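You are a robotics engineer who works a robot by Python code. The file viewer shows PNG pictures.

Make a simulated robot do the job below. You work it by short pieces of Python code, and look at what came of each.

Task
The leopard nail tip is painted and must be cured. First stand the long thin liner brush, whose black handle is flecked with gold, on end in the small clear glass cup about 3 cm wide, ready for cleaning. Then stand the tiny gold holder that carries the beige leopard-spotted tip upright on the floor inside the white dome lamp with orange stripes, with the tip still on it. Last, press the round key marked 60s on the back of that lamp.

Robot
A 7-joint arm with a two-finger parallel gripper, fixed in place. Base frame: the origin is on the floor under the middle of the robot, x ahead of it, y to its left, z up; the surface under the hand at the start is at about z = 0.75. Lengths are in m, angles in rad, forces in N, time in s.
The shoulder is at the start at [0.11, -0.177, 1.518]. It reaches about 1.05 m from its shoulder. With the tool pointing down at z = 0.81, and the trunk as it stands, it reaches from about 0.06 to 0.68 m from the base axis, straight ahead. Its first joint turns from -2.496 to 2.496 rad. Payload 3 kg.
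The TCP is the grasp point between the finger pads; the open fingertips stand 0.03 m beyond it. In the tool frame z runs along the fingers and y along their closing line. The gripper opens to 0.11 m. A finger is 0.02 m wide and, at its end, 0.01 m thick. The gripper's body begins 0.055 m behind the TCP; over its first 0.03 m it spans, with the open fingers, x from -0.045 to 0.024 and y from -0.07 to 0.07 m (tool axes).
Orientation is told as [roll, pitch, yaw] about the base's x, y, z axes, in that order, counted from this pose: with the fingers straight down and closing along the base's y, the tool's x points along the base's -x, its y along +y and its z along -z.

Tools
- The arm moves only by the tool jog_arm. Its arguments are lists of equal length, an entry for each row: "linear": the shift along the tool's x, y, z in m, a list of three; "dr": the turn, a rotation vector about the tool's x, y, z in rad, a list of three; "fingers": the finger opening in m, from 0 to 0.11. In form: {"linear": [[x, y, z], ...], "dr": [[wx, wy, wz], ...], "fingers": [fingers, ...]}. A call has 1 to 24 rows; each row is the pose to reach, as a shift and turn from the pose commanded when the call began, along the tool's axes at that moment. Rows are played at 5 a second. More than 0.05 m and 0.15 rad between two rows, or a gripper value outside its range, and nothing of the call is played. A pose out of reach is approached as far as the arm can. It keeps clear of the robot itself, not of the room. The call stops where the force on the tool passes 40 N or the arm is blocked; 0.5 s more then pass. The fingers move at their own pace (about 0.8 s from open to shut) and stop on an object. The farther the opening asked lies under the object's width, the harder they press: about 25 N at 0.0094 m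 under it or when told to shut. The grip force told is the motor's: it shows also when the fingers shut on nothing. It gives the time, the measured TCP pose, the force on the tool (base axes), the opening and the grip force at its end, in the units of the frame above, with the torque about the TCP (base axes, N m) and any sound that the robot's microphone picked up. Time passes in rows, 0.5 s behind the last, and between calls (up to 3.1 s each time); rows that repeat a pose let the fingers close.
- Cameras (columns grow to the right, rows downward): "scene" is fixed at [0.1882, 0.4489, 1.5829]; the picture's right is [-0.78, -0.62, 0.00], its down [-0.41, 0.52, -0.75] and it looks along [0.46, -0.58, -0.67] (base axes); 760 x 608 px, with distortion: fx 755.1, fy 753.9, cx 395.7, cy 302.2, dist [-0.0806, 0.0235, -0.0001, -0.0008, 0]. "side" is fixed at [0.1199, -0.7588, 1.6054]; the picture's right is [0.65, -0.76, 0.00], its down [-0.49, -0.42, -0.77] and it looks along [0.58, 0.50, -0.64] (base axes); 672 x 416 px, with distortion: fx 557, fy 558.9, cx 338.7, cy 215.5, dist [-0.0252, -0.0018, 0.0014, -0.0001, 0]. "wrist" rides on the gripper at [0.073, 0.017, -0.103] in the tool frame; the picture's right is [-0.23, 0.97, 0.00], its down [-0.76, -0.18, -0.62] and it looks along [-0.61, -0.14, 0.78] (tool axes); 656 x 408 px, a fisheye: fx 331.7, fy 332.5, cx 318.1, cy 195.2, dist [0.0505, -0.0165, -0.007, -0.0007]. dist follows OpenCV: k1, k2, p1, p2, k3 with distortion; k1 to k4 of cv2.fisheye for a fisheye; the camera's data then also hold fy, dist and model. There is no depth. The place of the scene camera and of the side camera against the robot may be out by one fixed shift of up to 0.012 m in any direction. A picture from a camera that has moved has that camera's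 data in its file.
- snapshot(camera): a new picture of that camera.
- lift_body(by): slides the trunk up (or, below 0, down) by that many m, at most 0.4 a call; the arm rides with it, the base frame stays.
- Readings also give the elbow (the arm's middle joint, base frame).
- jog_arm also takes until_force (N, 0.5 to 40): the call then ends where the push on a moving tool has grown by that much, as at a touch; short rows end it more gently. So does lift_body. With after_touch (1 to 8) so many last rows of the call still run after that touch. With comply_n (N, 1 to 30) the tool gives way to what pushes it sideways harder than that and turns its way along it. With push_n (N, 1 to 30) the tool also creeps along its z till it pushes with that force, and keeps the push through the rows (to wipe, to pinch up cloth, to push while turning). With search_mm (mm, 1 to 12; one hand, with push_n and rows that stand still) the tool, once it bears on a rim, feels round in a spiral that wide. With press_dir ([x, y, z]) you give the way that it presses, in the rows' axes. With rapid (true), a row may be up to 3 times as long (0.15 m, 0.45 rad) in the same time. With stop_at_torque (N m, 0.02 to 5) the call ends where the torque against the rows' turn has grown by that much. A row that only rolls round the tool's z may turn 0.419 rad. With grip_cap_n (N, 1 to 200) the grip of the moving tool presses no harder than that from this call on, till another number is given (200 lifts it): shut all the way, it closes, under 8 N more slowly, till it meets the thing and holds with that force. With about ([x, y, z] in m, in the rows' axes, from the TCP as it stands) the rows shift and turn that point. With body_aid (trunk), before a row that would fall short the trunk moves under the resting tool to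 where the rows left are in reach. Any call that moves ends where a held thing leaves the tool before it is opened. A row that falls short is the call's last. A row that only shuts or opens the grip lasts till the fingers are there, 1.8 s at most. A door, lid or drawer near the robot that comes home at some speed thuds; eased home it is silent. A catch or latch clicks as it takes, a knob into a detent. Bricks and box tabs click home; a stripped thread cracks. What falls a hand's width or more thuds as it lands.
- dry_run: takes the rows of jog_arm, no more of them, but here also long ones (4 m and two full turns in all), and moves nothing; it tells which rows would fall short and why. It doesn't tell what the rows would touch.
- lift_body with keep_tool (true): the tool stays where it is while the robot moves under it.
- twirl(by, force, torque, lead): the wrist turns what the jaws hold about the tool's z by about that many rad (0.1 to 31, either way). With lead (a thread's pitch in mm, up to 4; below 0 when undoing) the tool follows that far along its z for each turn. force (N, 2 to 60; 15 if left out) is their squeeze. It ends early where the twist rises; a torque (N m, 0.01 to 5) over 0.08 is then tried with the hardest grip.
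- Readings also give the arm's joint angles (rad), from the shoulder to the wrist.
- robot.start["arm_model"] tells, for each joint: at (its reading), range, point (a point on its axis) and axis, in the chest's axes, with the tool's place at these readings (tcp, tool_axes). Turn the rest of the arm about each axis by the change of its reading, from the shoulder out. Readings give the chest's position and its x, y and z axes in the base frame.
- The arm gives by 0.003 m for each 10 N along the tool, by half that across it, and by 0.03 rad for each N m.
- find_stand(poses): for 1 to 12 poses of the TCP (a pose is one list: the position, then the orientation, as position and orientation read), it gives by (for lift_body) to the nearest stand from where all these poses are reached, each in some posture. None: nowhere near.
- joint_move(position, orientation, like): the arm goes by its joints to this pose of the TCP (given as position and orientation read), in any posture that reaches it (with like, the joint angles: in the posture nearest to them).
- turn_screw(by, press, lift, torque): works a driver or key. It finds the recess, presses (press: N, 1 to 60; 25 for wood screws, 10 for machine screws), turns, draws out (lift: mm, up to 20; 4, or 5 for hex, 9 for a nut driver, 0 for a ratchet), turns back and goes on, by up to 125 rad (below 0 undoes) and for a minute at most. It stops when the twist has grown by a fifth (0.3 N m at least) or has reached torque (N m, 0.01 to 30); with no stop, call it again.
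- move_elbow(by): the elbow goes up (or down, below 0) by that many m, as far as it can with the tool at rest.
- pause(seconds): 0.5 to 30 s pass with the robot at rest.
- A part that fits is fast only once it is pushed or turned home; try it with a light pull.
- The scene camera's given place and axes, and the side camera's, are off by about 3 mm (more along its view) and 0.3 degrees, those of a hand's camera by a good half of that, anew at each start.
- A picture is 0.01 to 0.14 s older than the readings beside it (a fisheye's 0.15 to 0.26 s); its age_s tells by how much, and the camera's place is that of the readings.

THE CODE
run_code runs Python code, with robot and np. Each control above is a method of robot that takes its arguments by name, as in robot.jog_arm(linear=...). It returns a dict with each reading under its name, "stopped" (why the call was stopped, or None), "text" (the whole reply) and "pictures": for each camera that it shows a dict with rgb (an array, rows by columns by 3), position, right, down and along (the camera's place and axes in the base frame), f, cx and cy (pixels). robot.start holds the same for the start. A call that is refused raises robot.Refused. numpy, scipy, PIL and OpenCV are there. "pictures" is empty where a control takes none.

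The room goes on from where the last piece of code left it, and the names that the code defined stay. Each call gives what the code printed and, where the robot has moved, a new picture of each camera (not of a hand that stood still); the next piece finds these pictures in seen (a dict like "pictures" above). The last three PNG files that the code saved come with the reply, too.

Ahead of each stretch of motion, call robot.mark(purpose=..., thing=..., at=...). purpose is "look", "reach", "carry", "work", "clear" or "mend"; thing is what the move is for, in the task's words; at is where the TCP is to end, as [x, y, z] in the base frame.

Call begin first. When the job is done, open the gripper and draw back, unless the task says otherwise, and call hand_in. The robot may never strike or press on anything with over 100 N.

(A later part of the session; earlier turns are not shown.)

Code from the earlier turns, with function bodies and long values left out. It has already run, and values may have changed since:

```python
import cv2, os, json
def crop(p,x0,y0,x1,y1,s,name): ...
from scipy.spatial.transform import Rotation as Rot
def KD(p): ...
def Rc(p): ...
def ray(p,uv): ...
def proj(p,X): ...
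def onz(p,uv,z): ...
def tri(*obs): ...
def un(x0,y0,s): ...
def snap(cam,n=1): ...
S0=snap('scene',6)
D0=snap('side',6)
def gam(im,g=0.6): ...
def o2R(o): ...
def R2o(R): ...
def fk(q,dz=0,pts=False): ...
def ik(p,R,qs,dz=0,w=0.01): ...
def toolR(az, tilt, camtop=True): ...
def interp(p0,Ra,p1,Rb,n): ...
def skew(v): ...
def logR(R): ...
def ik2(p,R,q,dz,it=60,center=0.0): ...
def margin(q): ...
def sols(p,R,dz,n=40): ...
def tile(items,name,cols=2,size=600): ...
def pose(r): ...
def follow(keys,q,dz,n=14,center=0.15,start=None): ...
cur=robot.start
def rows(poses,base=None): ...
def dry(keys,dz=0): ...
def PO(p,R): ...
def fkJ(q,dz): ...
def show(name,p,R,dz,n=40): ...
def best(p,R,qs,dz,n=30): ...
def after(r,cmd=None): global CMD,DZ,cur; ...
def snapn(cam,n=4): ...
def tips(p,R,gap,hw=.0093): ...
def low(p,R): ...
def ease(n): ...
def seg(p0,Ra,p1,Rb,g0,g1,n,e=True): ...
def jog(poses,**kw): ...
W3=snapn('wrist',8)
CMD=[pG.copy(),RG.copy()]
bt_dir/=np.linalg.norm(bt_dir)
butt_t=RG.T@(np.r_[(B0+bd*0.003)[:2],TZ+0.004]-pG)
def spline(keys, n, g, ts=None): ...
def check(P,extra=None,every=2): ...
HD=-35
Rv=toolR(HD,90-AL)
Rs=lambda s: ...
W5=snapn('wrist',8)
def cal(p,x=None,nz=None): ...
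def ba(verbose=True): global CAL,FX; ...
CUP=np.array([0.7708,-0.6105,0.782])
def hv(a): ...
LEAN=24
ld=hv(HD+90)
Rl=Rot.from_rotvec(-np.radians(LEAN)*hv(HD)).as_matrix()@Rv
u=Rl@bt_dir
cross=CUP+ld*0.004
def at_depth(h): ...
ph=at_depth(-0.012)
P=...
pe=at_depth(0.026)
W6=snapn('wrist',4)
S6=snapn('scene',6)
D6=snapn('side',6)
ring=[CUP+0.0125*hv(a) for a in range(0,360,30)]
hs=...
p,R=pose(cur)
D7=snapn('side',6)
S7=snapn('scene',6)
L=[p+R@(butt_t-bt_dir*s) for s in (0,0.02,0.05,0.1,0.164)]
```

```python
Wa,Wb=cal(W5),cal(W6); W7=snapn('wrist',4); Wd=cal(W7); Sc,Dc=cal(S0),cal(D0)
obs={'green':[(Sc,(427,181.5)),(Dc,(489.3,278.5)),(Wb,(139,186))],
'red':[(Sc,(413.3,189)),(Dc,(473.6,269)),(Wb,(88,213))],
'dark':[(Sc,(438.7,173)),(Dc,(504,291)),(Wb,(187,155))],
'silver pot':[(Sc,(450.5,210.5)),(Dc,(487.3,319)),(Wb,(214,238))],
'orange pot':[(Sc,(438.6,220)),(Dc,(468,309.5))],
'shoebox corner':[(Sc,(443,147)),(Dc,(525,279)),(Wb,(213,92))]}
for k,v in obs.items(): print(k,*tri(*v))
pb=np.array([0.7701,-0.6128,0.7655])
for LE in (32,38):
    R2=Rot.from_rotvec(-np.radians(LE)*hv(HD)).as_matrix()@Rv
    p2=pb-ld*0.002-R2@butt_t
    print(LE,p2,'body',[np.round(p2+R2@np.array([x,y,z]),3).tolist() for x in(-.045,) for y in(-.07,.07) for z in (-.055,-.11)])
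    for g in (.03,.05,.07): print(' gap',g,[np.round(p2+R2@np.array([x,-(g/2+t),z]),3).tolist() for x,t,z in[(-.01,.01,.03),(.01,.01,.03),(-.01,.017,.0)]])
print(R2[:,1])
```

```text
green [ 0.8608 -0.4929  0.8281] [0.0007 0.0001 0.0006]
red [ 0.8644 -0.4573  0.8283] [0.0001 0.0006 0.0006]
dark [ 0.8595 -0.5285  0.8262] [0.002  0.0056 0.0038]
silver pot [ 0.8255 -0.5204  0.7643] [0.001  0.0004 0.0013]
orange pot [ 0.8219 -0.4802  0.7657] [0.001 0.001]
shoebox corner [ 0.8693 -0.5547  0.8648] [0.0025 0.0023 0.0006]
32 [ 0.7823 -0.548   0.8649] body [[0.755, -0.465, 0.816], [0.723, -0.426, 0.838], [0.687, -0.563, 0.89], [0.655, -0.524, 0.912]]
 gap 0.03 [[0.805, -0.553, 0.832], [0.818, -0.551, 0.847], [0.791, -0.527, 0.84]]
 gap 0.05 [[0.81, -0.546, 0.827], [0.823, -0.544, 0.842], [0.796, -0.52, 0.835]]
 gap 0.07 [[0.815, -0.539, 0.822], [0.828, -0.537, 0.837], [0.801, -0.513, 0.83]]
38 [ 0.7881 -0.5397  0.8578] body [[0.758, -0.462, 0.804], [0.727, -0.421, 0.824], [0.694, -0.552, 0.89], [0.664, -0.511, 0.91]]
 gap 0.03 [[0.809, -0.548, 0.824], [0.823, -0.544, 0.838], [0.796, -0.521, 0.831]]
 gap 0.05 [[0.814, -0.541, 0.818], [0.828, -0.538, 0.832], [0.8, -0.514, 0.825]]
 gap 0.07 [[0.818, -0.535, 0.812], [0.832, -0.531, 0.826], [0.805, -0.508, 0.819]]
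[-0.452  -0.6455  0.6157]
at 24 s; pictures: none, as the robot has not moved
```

```python
pb0=CMD[0]+CMD[1]@butt_t; CMD[1]=Rl.copy(); pb0=CMD[0]+Rl@butt_t; print(pb0)
def leanR(a): return Rot.from_rotvec(-np.radians(a)*hv(HD)).as_matrix()@Rv
P=[]
for s in ease(8):
    R=leanR(24+14*s); P.append((pb0-ld*0.003*s+np.array([0,0,0.001])*min(1,2*s)-R@butt_t,R,0.0))
r=jog(P,until_force=2.5)
p,R=pose(cur); print('butt',p+R@butt_t,(p+R@butt_t-CUP)@ld)
D8=snapn('side',6); S8=snapn('scene',6); W8=snapn('wrist',4)
L=[p+R@(butt_t-bt_dir*s) for s in (0,0.02,0.05,0.1,0.164)]
tile([(cal(D7),518,356,28,.7,[ring]),(cal(D8),518,356,28,.7,[L,ring])],'a.png',2,750)
```

```text
[ 0.7704 -0.6121  0.7652]
time_s: 25.8
position: [0.7888, -0.5409, 0.8584]
orientation: [1.035, 0.77, -2.889]
contact_force: [-0.4, 0.2, -1.1]
moment: [0.05, -0.01, 0.03]
finger_gap: 0.0065
gripper_force: 21.1
joint angles: [0.211, 0.316, 0.054, 0.035, -1.56, -0.183, -1.984]
elbow: [0.4781, -0.2887, 1.0449]
joints allow a turn about the tool's z of: [4.887, -1.396]
trunk travel left (down, up): [-0.766, 0.124]
chest position: [0.0035, -0.003, 1.3747]
chest axes: [[1.0, 0.0, -0.0021], [0.0, 1.0, 0.0021], [0.0021, -0.0021, 1.0]]
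err [ 0.001  -0.001  -0.0002] [-0.0035 -0.0014  0.0013]
model err [-0.0064  0.0002 -0.0004] DZ -0.0591
butt [ 0.7699 -0.616   0.7663] -0.0049673412829717625
at 26 s; pictures: scene, wrist, side, a.png
```

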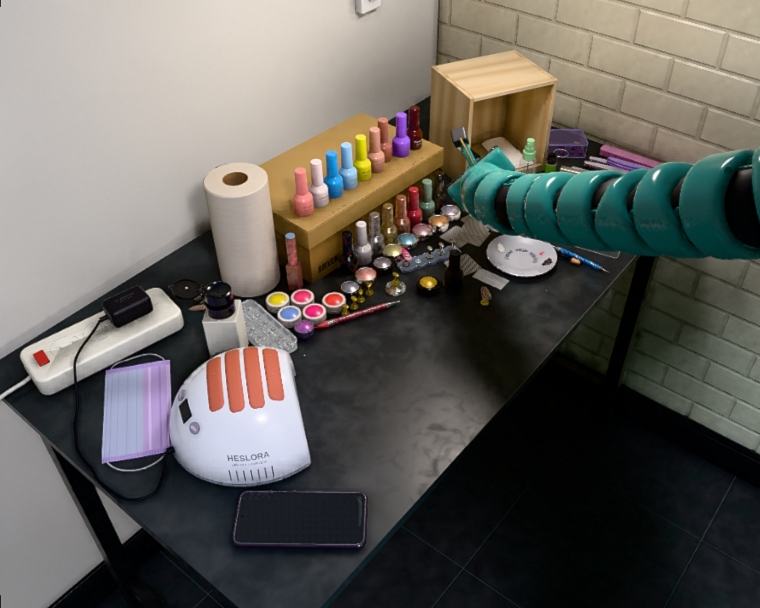

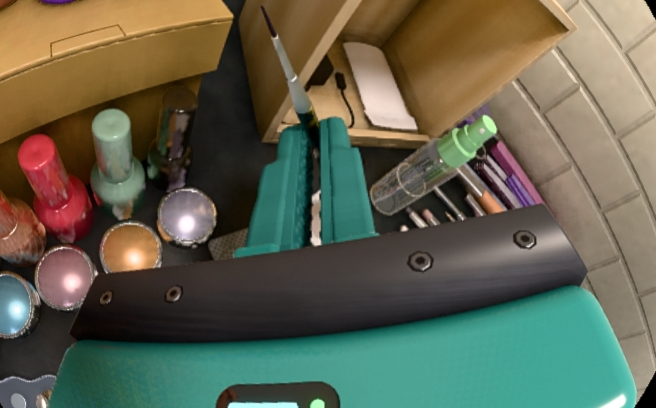

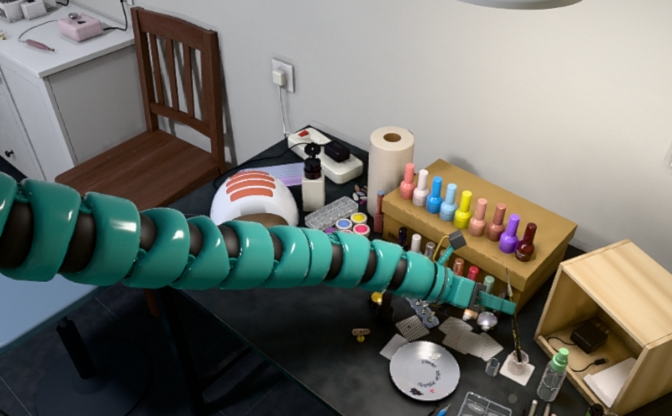

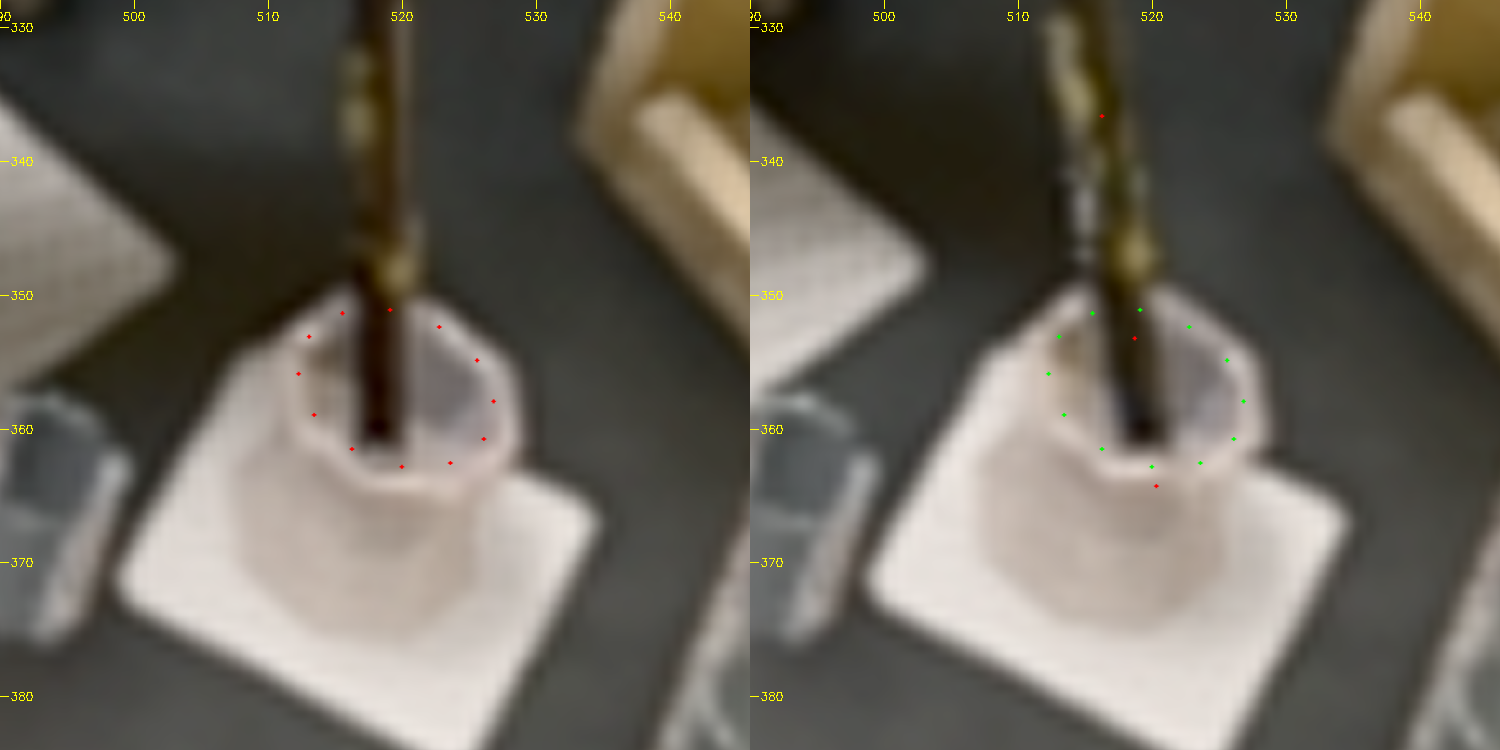

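```python
robot.mark(purpose='clear',thing='liner brush',at=CMD[0].tolist())
r=jog([(CMD[0],CMD[1],g) for g in (0.0095,0.0128,0.0161,0.0194,0.0227,0.026,0.0293,0.0326)])
D9=snapn('side',6); W9=snapn('wrist',4)
tile([(cal(D9),518,356,28,.7,[ring]),(cal(W9),310,140,130,.7)],'a.png',2,750)
```

```text
time_s: 27.7
position: [0.7883, -0.5412, 0.8581]
orientation: [1.034, 0.772, -2.888]
contact_force: [-0.1, -0.6, 0.7]
mean force: [-0.02, -0.31, -0.05]
moment: [-0.01, -0.02, 0.0]
finger_gap: 0.0322
gripper_force: 0.1
joint angles: [0.206, 0.316, 0.058, 0.037, -1.55, -0.183, -1.991]
elbow: [0.4781, -0.2887, 1.0449]
joints allow a turn about the tool's z of: [4.887, -1.396]
trunk travel left (down, up): [-0.766, 0.124]
chest position: [0.0035, -0.003, 1.3747]
chest axes: [[1.0, 0.0, -0.0021], [0.0, 1.0, 0.002], [0.0021, -0.002, 1.0]]
err [ 0.0005 -0.0013 -0.0005] [-0.0024 -0.0032  0.003 ]
model err [-0.0052 -0.0014  0.0033] DZ -0.0591
at 28 s; pictures: scene, wrist, side, a.png
```

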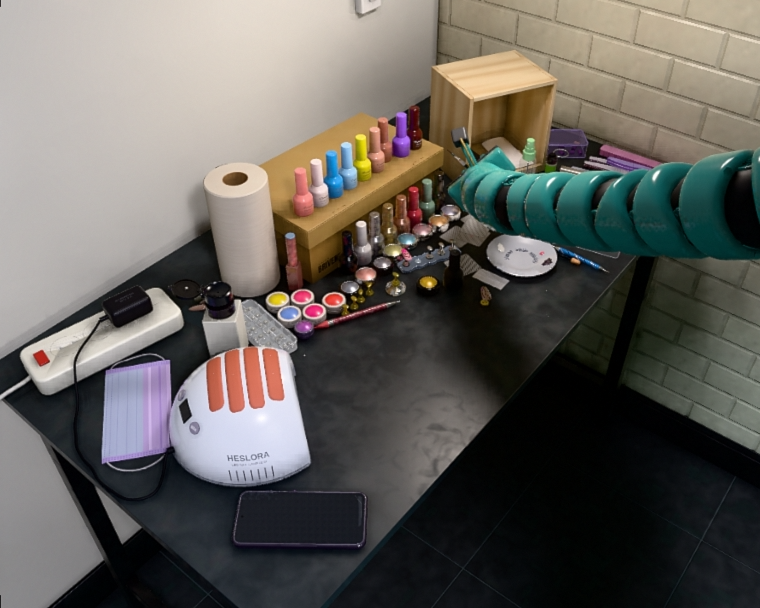

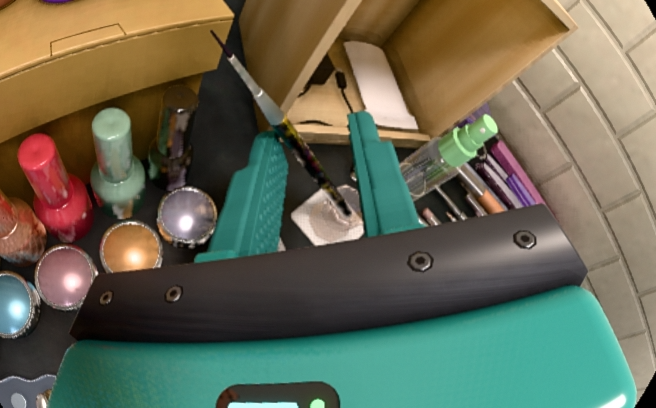

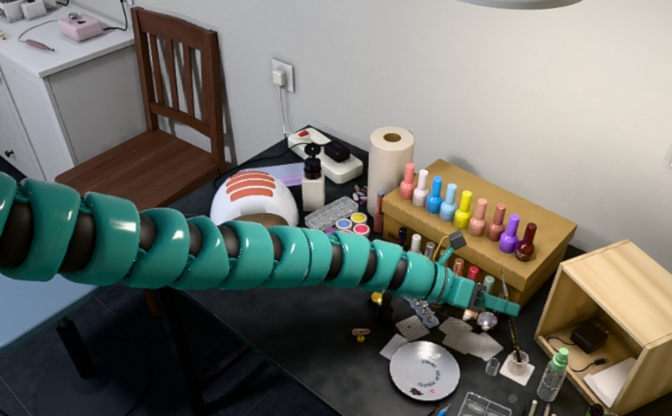

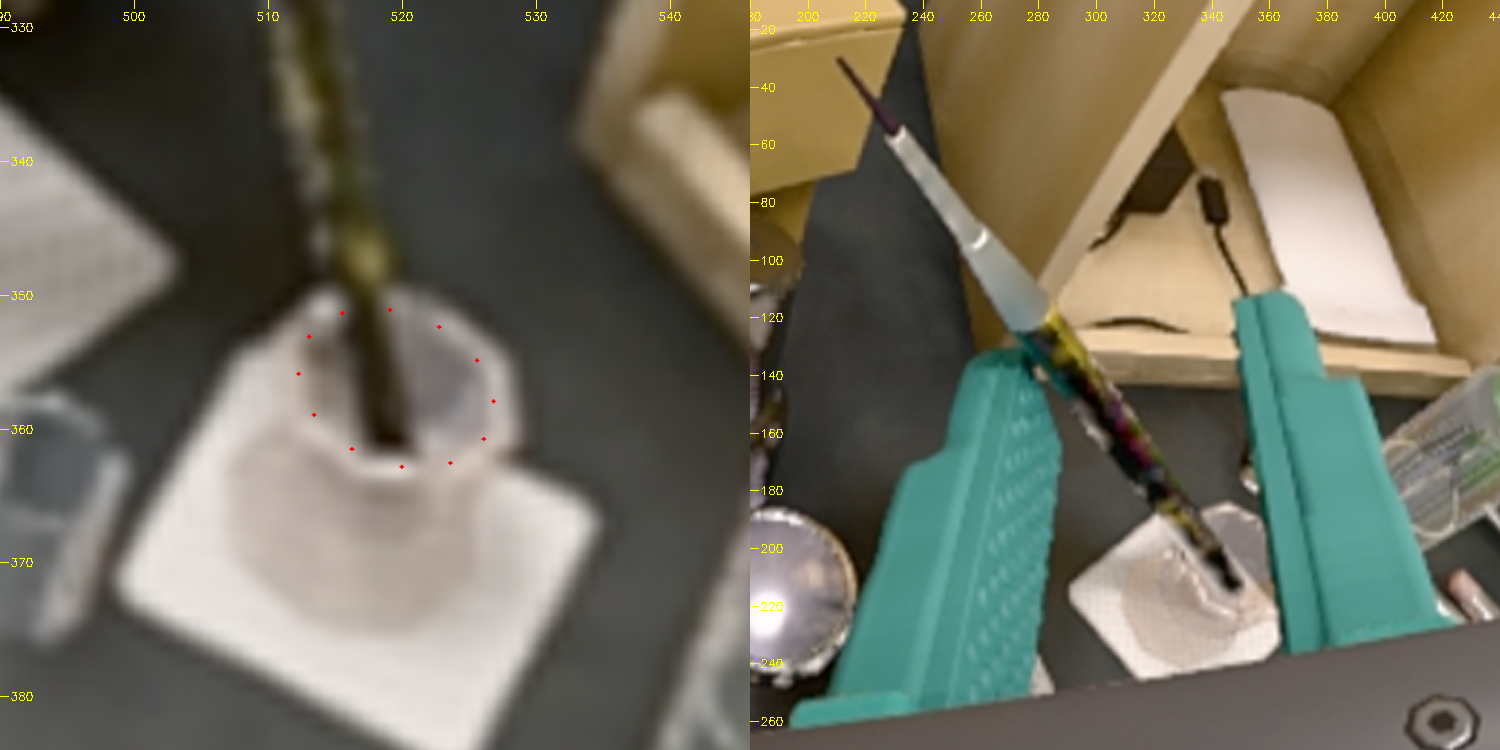

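```python
S9=snapn('scene',6); W9=snapn('wrist',8)
def brush_model(pb,az,le): 
    d=hv(az)*np.sin(np.radians(le))+np.array([0,0,np.cos(np.radians(le))]); return np.array([pb+d*s for s in (0.0,0.003,0.127,0.164,0.177)])
M=brush_model(np.array([0.768,-0.617,0.766]),55,45)
tile([(cal(D9),505,285,25,.7,[M]),(cal(S9),455,160,25,.7,[M]),(cal(W9),340,210,32,.9,[M,ring]),(cal(W9),270,120,40,.7,[M,tips(CMD[0],CMD[1],.0325)])],'a.png',2,750)
```

```text
at 28 s; pictures: a.png
```

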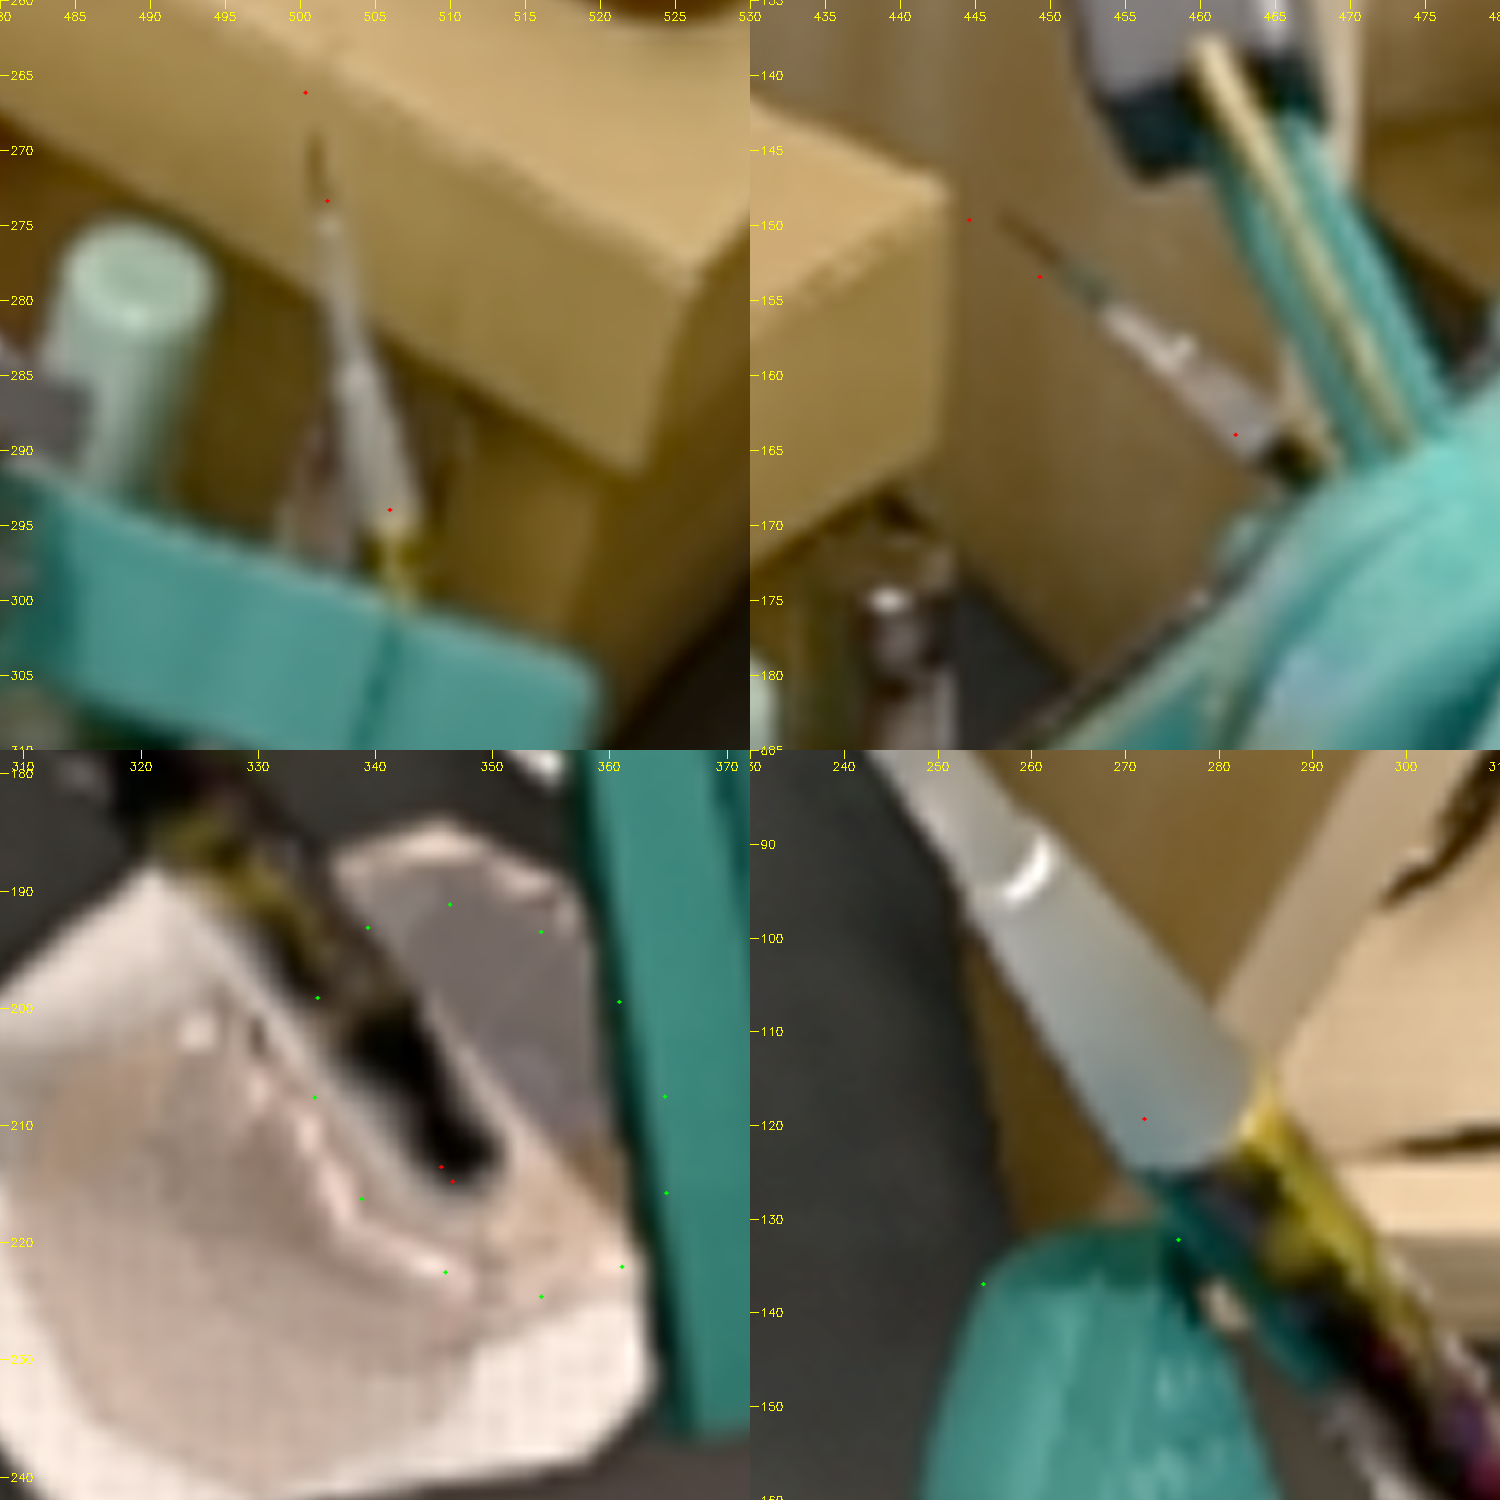

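```python
ft=tri((cal(D9),(501.8,274.3)),(cal(S9),(451,152.7)),(cal(W9),(230,56))); fb=tri((cal(D9),(506.3,295)),(cal(S9),(464,164.5)),(cal(W9),(277.5,119.5))); bu=tri((cal(D9),(519.5,362.5)),(cal(W9),(348.5,215)))
print(ft,fb,bu); d=ft[0]-bu[0]; print(np.linalg.norm(d),np.degrees(np.arccos(d[2]/np.linalg.norm(d))),np.degrees(np.arctan2(d[1],d[0])))
print('rim',tri((cal(D9),(519.3,356.3)),(cal(W9),(345,204.5))))
r=jog([(CMD[0],CMD[1],g) for g in (0.0358,0.039,0.0422)])
D10=snapn('side',6); W10=snapn('wrist',6)
tile([(cal(D9),518,356,28,.7,[ring]),(cal(W9),290,130,110,.7),(cal(D10),518,356,28,.7,[ring]),(cal(W10),290,130,110,.7)],'a.png',2,700)
```

```text
(array([ 0.8325, -0.5233,  0.8834]), array([0.0011, 0.0006, 0.0014])) (array([ 0.8178, -0.5453,  0.8554]), array([0.0003, 0.001 , 0.0009])) (array([ 0.7675, -0.6139,  0.772 ]), array([0.0004, 0.0004]))
0.15767277148068012 45.00662666140643 54.339503600273055
rim (array([ 0.7742, -0.6096,  0.7798]), array([0.0007, 0.0007]))
time_s: 29.3
position: [0.7871, -0.5408, 0.8583]
orientation: [1.031, 0.768, -2.892]
contact_force: [0.2, 0.3, -0.2]
mean force: [-0.13, -0.12, 0.2]
moment: [0.0, 0.0, -0.01]
finger_gap: 0.0423
gripper_force: 0.1
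joint angles: [0.187, 0.312, 0.068, 0.04, -1.51, -0.18, -2.021]
elbow: [0.4759, -0.2863, 1.0422]
joints allow a turn about the tool's z of: [5.061, -1.571]
trunk travel left (down, up): [-0.766, 0.124]
chest position: [0.0034, -0.0029, 1.3747]
chest axes: [[1.0, -0.0001, -0.002], [0.0001, 1.0, 0.002], [0.002, -0.002, 1.0]]
err [-0.0007 -0.0009 -0.0003] [-0.0013  0.0012  0.0011]
model err [-0.0066  0.0012 -0.0027] DZ -0.0591
at 29 s; pictures: scene, wrist, side, a.png
```

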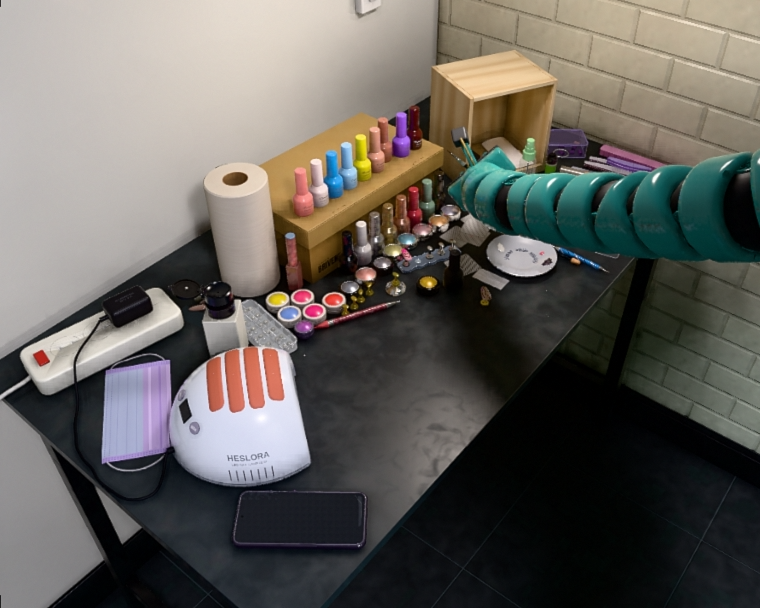

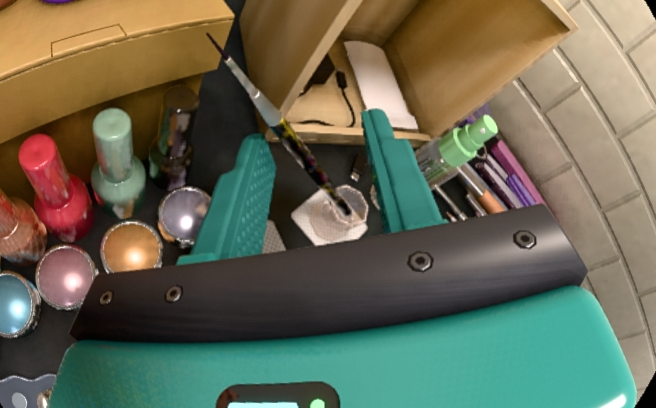

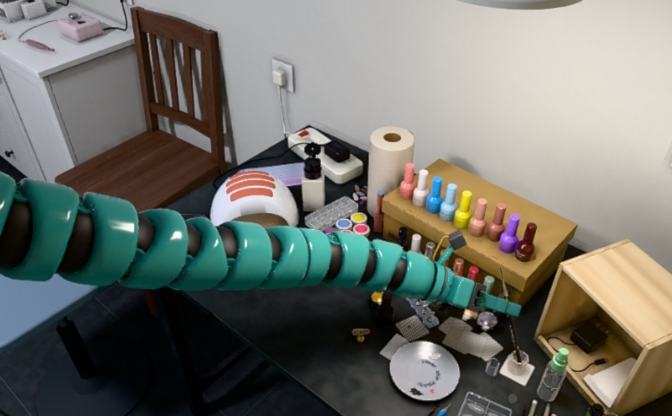

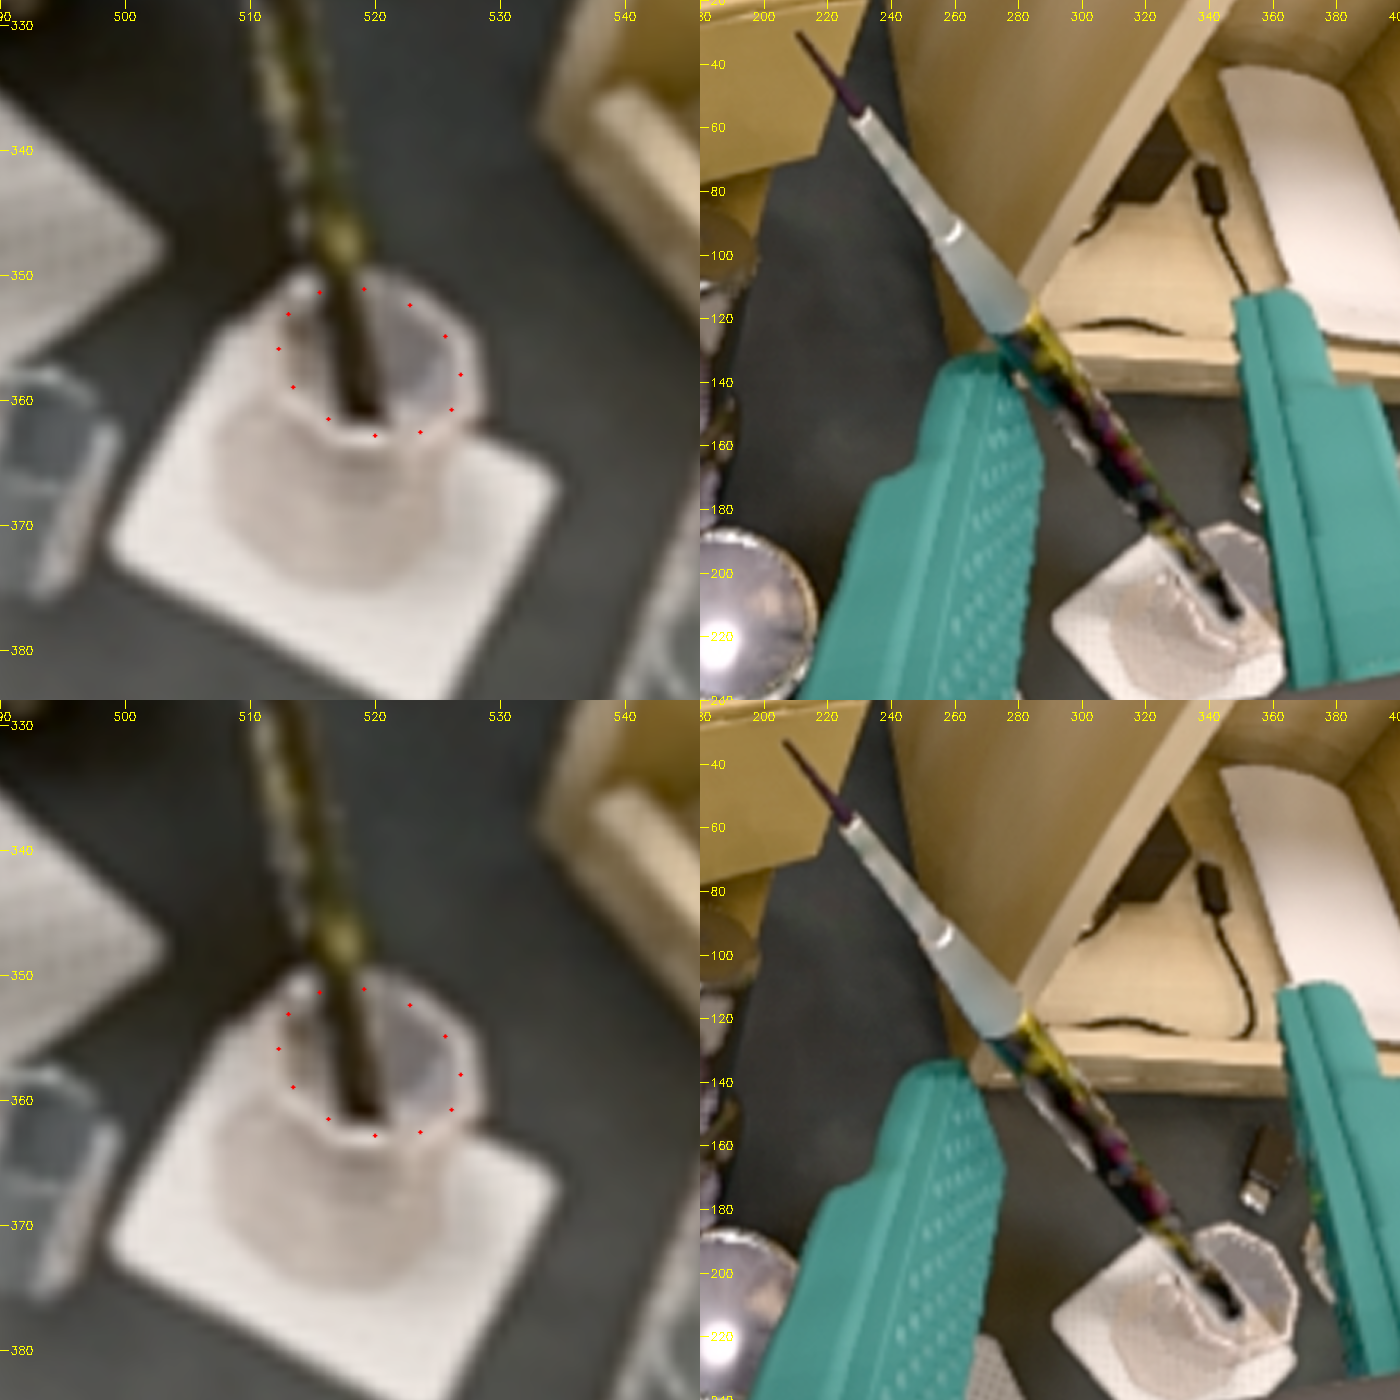

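```python
r=robot.pause(seconds=3); print(r['time_s'],r['position'])
W11=snapn('wrist',8); D11=snapn('side',6); S11=snapn('scene',6)
def shift(A,B,x0,y0,x1,y1):
    a=cv2.cvtColor(A['rgb'],cv2.COLOR_RGB2GRAY)[y0:y1,x0:x1].astype(np.float32); b=cv2.cvtColor(B['rgb'],cv2.COLOR_RGB2GRAY)[y0:y1,x0:x1].astype(np.float32)
    M=np.eye(2,3,dtype=np.float32); cv2.findTransformECC(a,b,M,cv2.MOTION_TRANSLATION,(3,100,1e-6),None,3); return M[:,2]
print('ferrule',shift(W10,W11,220,50,245,80),'bottle',shift(W10,W11,90,100,140,160),'cup',shift(W10,W11,320,180,372,235))
tile([(cal(W10),230,60,35,.7),(cal(W11),230,60,35,.7),(cal(W11),343,208,30,.9),(cal(W3),340,205,20,.5)],'a.png',2,700)
```

```text
32.3 [0.7868, -0.5411, 0.858]
ferrule [-1.6185 -3.7023] bottle [-0.9315 -2.556 ] cup [-0.862  -1.6386]
at 32 s; pictures: scene, wrist, side, a.png
```

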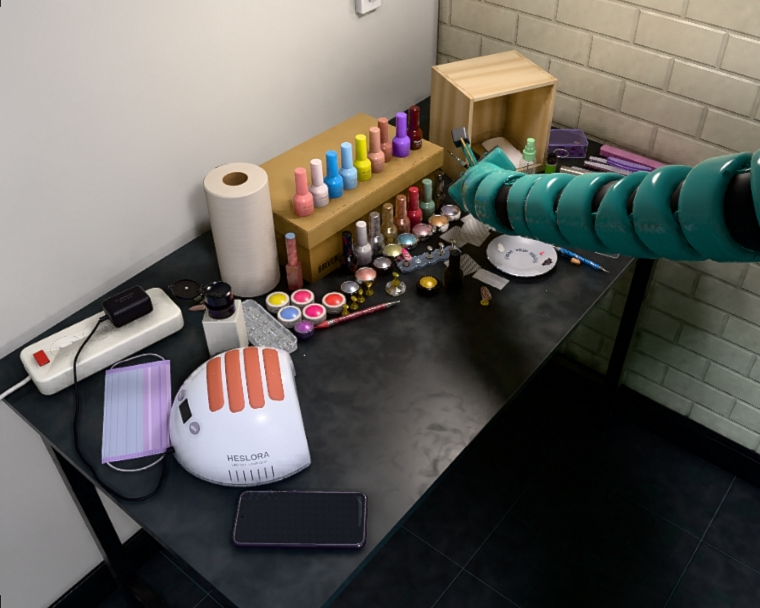

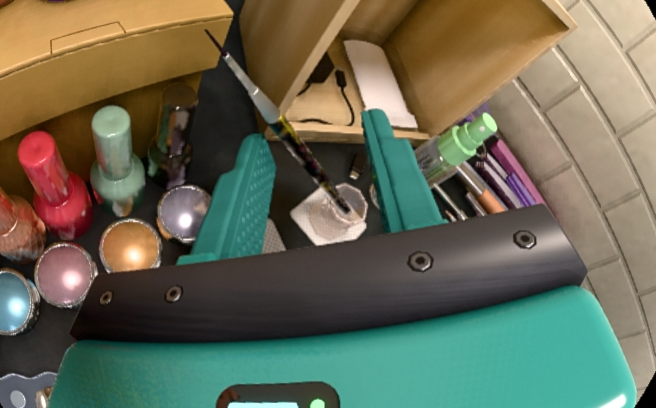

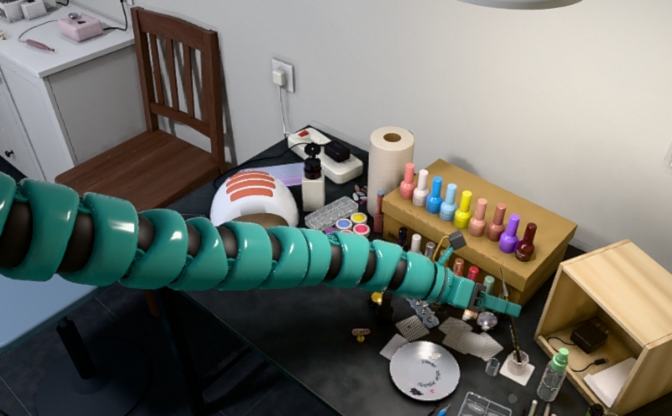

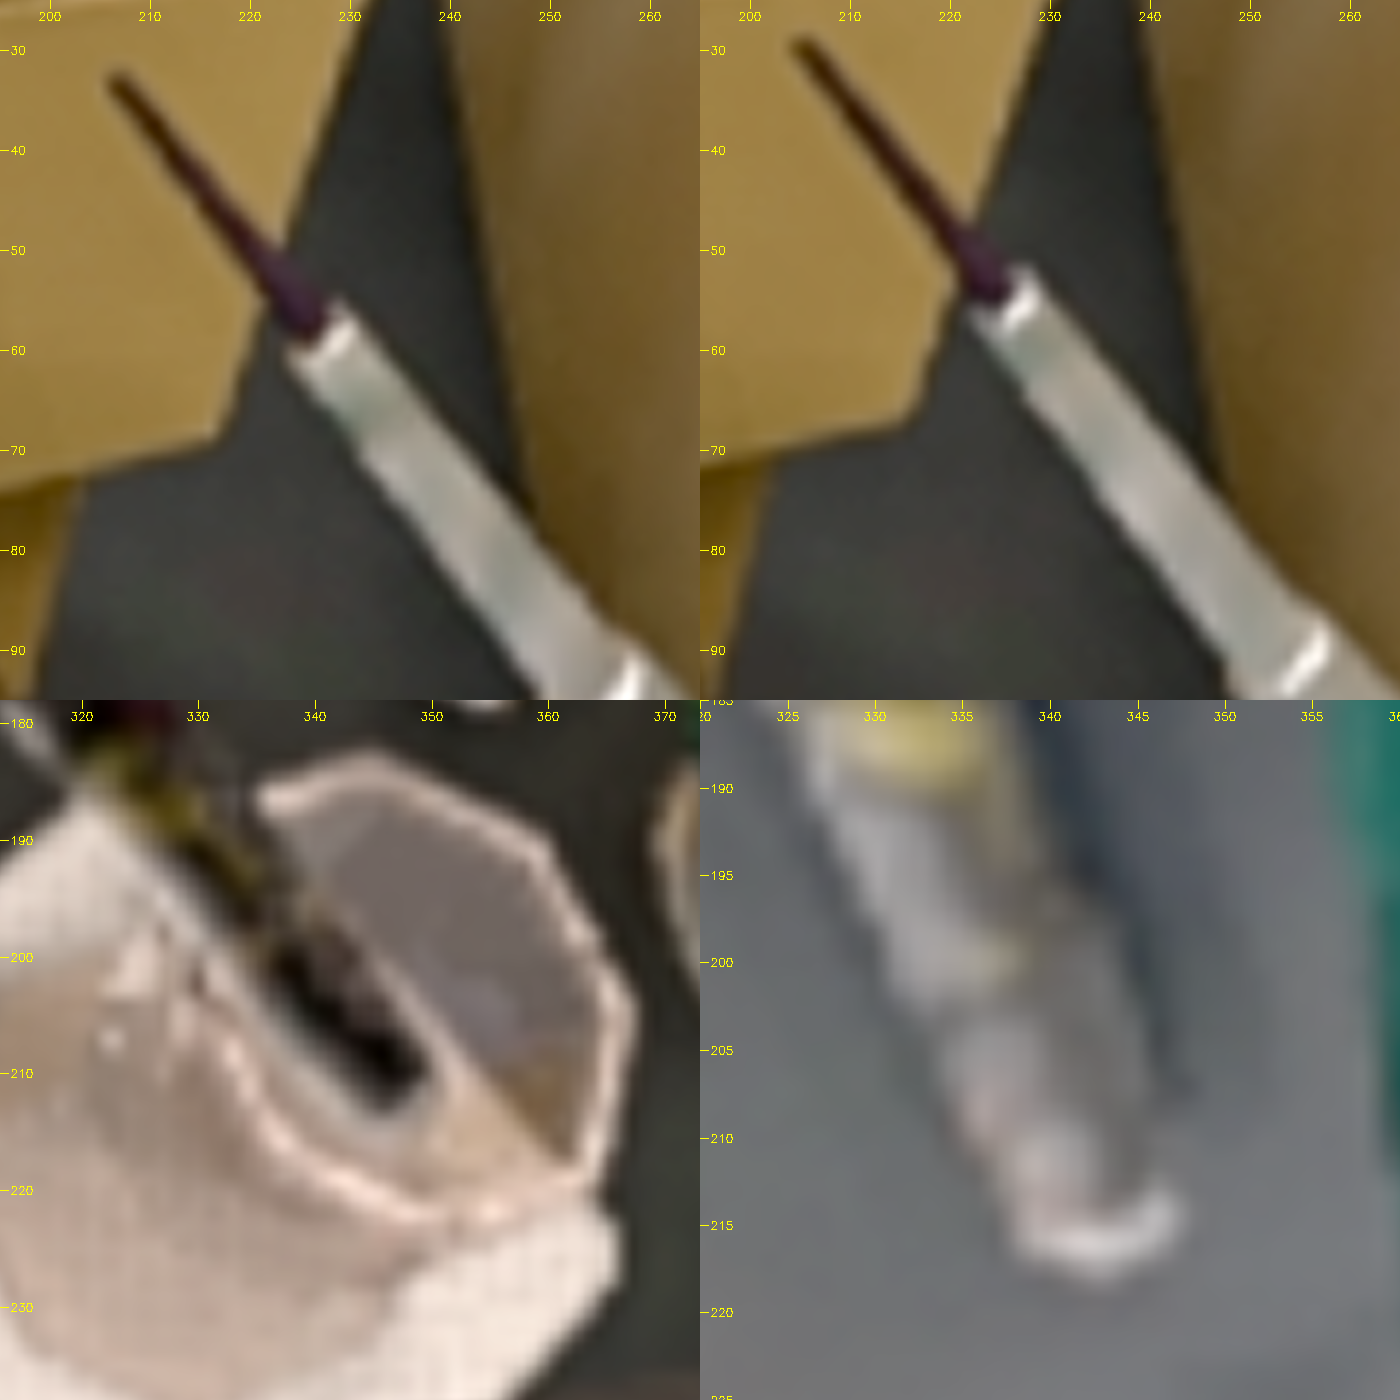

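```python
def tipfit(A,box,g=1):
    x0,y0,x1,y1=box; return A['rgb'][y0:y1,x0:x1].astype(float).mean(2)
for nm,A,B in [('9-10',D9,D10),('10-11',D10,D11)]:
    print(nm,'ferrule',shift(A,B,498,270,511,299),'handle',shift(A,B,508,322,523,348),'cup',shift(A,B,500,360,535,385))
print('scene 9-11',shift(S9,S11,447,149,464,165))
tile([(cal(D10),504,284,18,.7),(cal(D11),504,284,18,.7),(cal(S9),456,157,15,.7),(cal(S11),456,157,15,.7)],'a.png',2,600)
Wc=cal(W11)
for uv in [(344.5,183),(360,191),(367,205),(364,220.5),(350,223.5),(337.5,217),(330,203.5),(335,186)]:
    X=onz(Wc,uv,0.782); print(X)
```

```text
9-10 ferrule [-0.153   0.1616] handle [-0.0845  0.018 ] cup [0.0003 0.0259]
10-11 ferrule [-0.0021 -0.0086] handle [-0.0318  0.0221] cup [0.0032 0.0052]
scene 9-11 [0.5641 0.3952]
[ 0.784  -0.6188  0.782 ]
[ 0.773  -0.6261  0.782 ]
[ 0.762  -0.6234  0.782 ]
[ 0.7549 -0.6125  0.782 ]
[ 0.7594 -0.6009  0.782 ]
[ 0.7679 -0.5958  0.782 ]
[ 0.7781 -0.5975  0.782 ]
[ 0.786  -0.6101  0.782 ]
at 32 s; pictures: a.png
```

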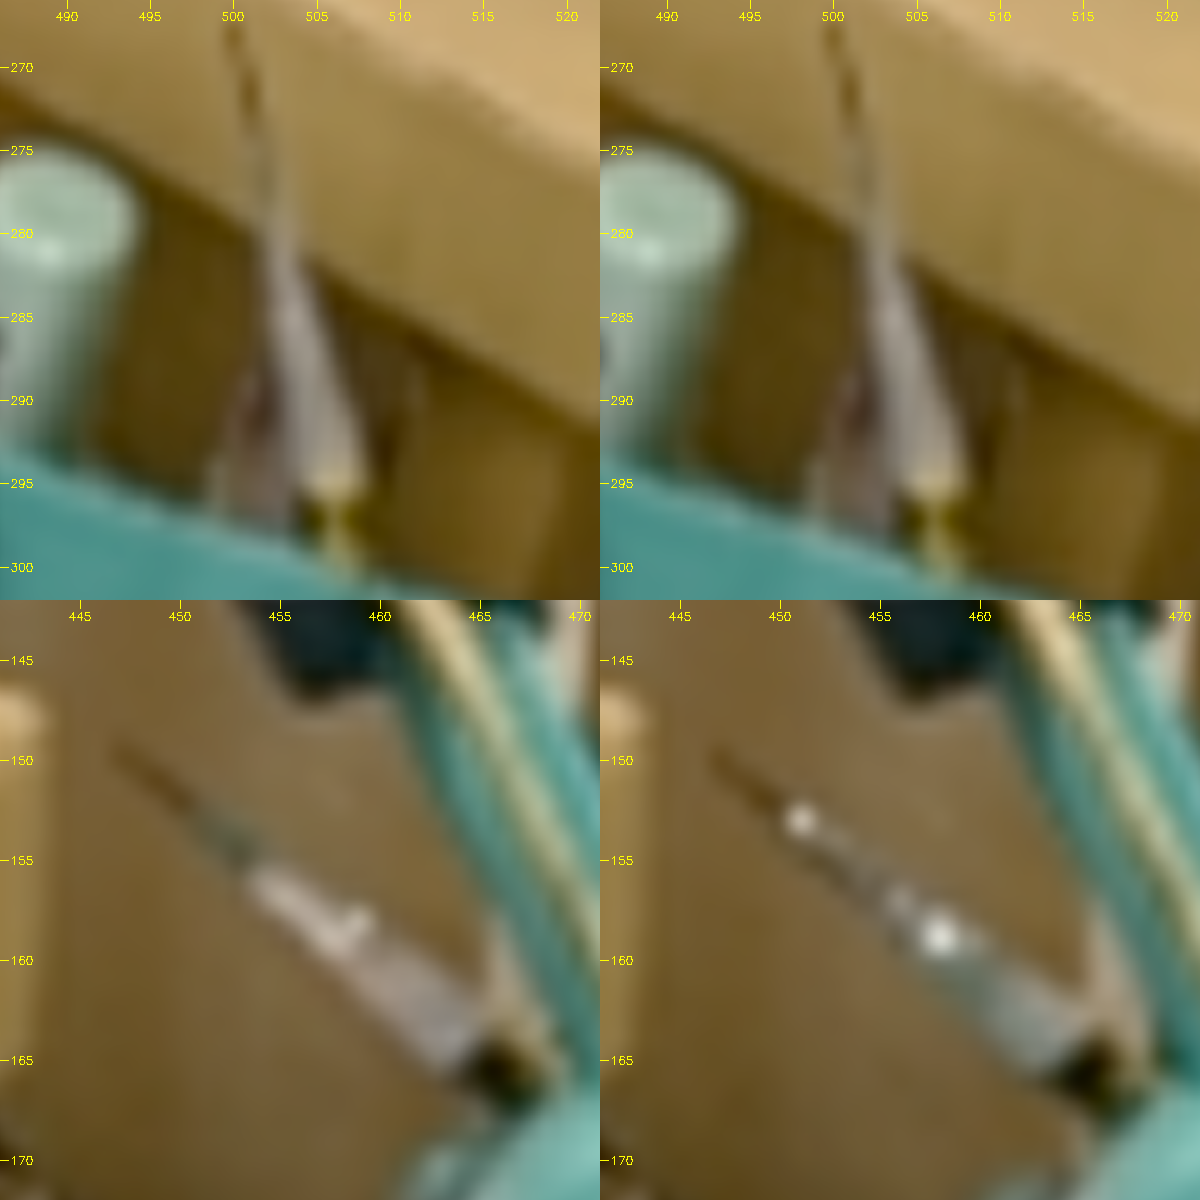

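```python
robot.mark(purpose='mend',thing='liner brush',at=(CUP+ld*0.012+np.array([0,0,-0.018])-Rv@butt_t).tolist())
pa=CMD[0].copy(); Ra=CMD[1].copy(); pb_=pa+hv(HD)*0.005+np.array([0,0,0.0005])
P=[(pa+(pb_-pa)*s,Ra,g) for s,g in zip((.35,.8,1,1,1,1,1,1),(0.0422,0.0385,0.0335,0.028,0.0225,0.017,0.0115,0.0))]
r=jog(P+[(pb_,Ra,0.0)]*2)
W12=snapn('wrist',8); D12=snapn('side',6); S12=snapn('scene',6)
print('cup',shift(D11,D12,500,360,535,385))
tile([(cal(D12),518,356,28,.7,[ring]),(cal(W12),290,85,85,.7),(cal(W8),290,85,85,.7),(cal(D12),508,285,25,.7)],'a.png',2,700)
```

```text
time_s: 36.4
position: [0.7904, -0.5442, 0.8593]
orientation: [1.031, 0.766, -2.898]
contact_force: [-0.6, 0.5, 0.6]
mean force: [0.11, -0.12, 0.18]
moment: [0.02, 0.0, 0.01]
finger_gap: 0.0064
gripper_force: 20.0
joint angles: [0.262, 0.335, 0.028, 0.009, -1.663, -0.187, -1.897]
elbow: [0.4849, -0.2931, 1.0575]
joints allow a turn about the tool's z of: [4.887, -1.396]
trunk travel left (down, up): [-0.766, 0.124]
chest position: [0.0035, -0.003, 1.3747]
chest axes: [[1.0, 0.0, -0.0021], [0.0, 1.0, 0.0021], [0.0021, -0.0021, 1.0]]
err [-0.0015 -0.0014  0.0002] [-0.0017  0.0032 -0.0049]
model err [-0.0049 -0.0016  0.0006] DZ -0.0591
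cup [0.0201 0.0813]
at 36 s; pictures: scene, wrist, side, a.png
```

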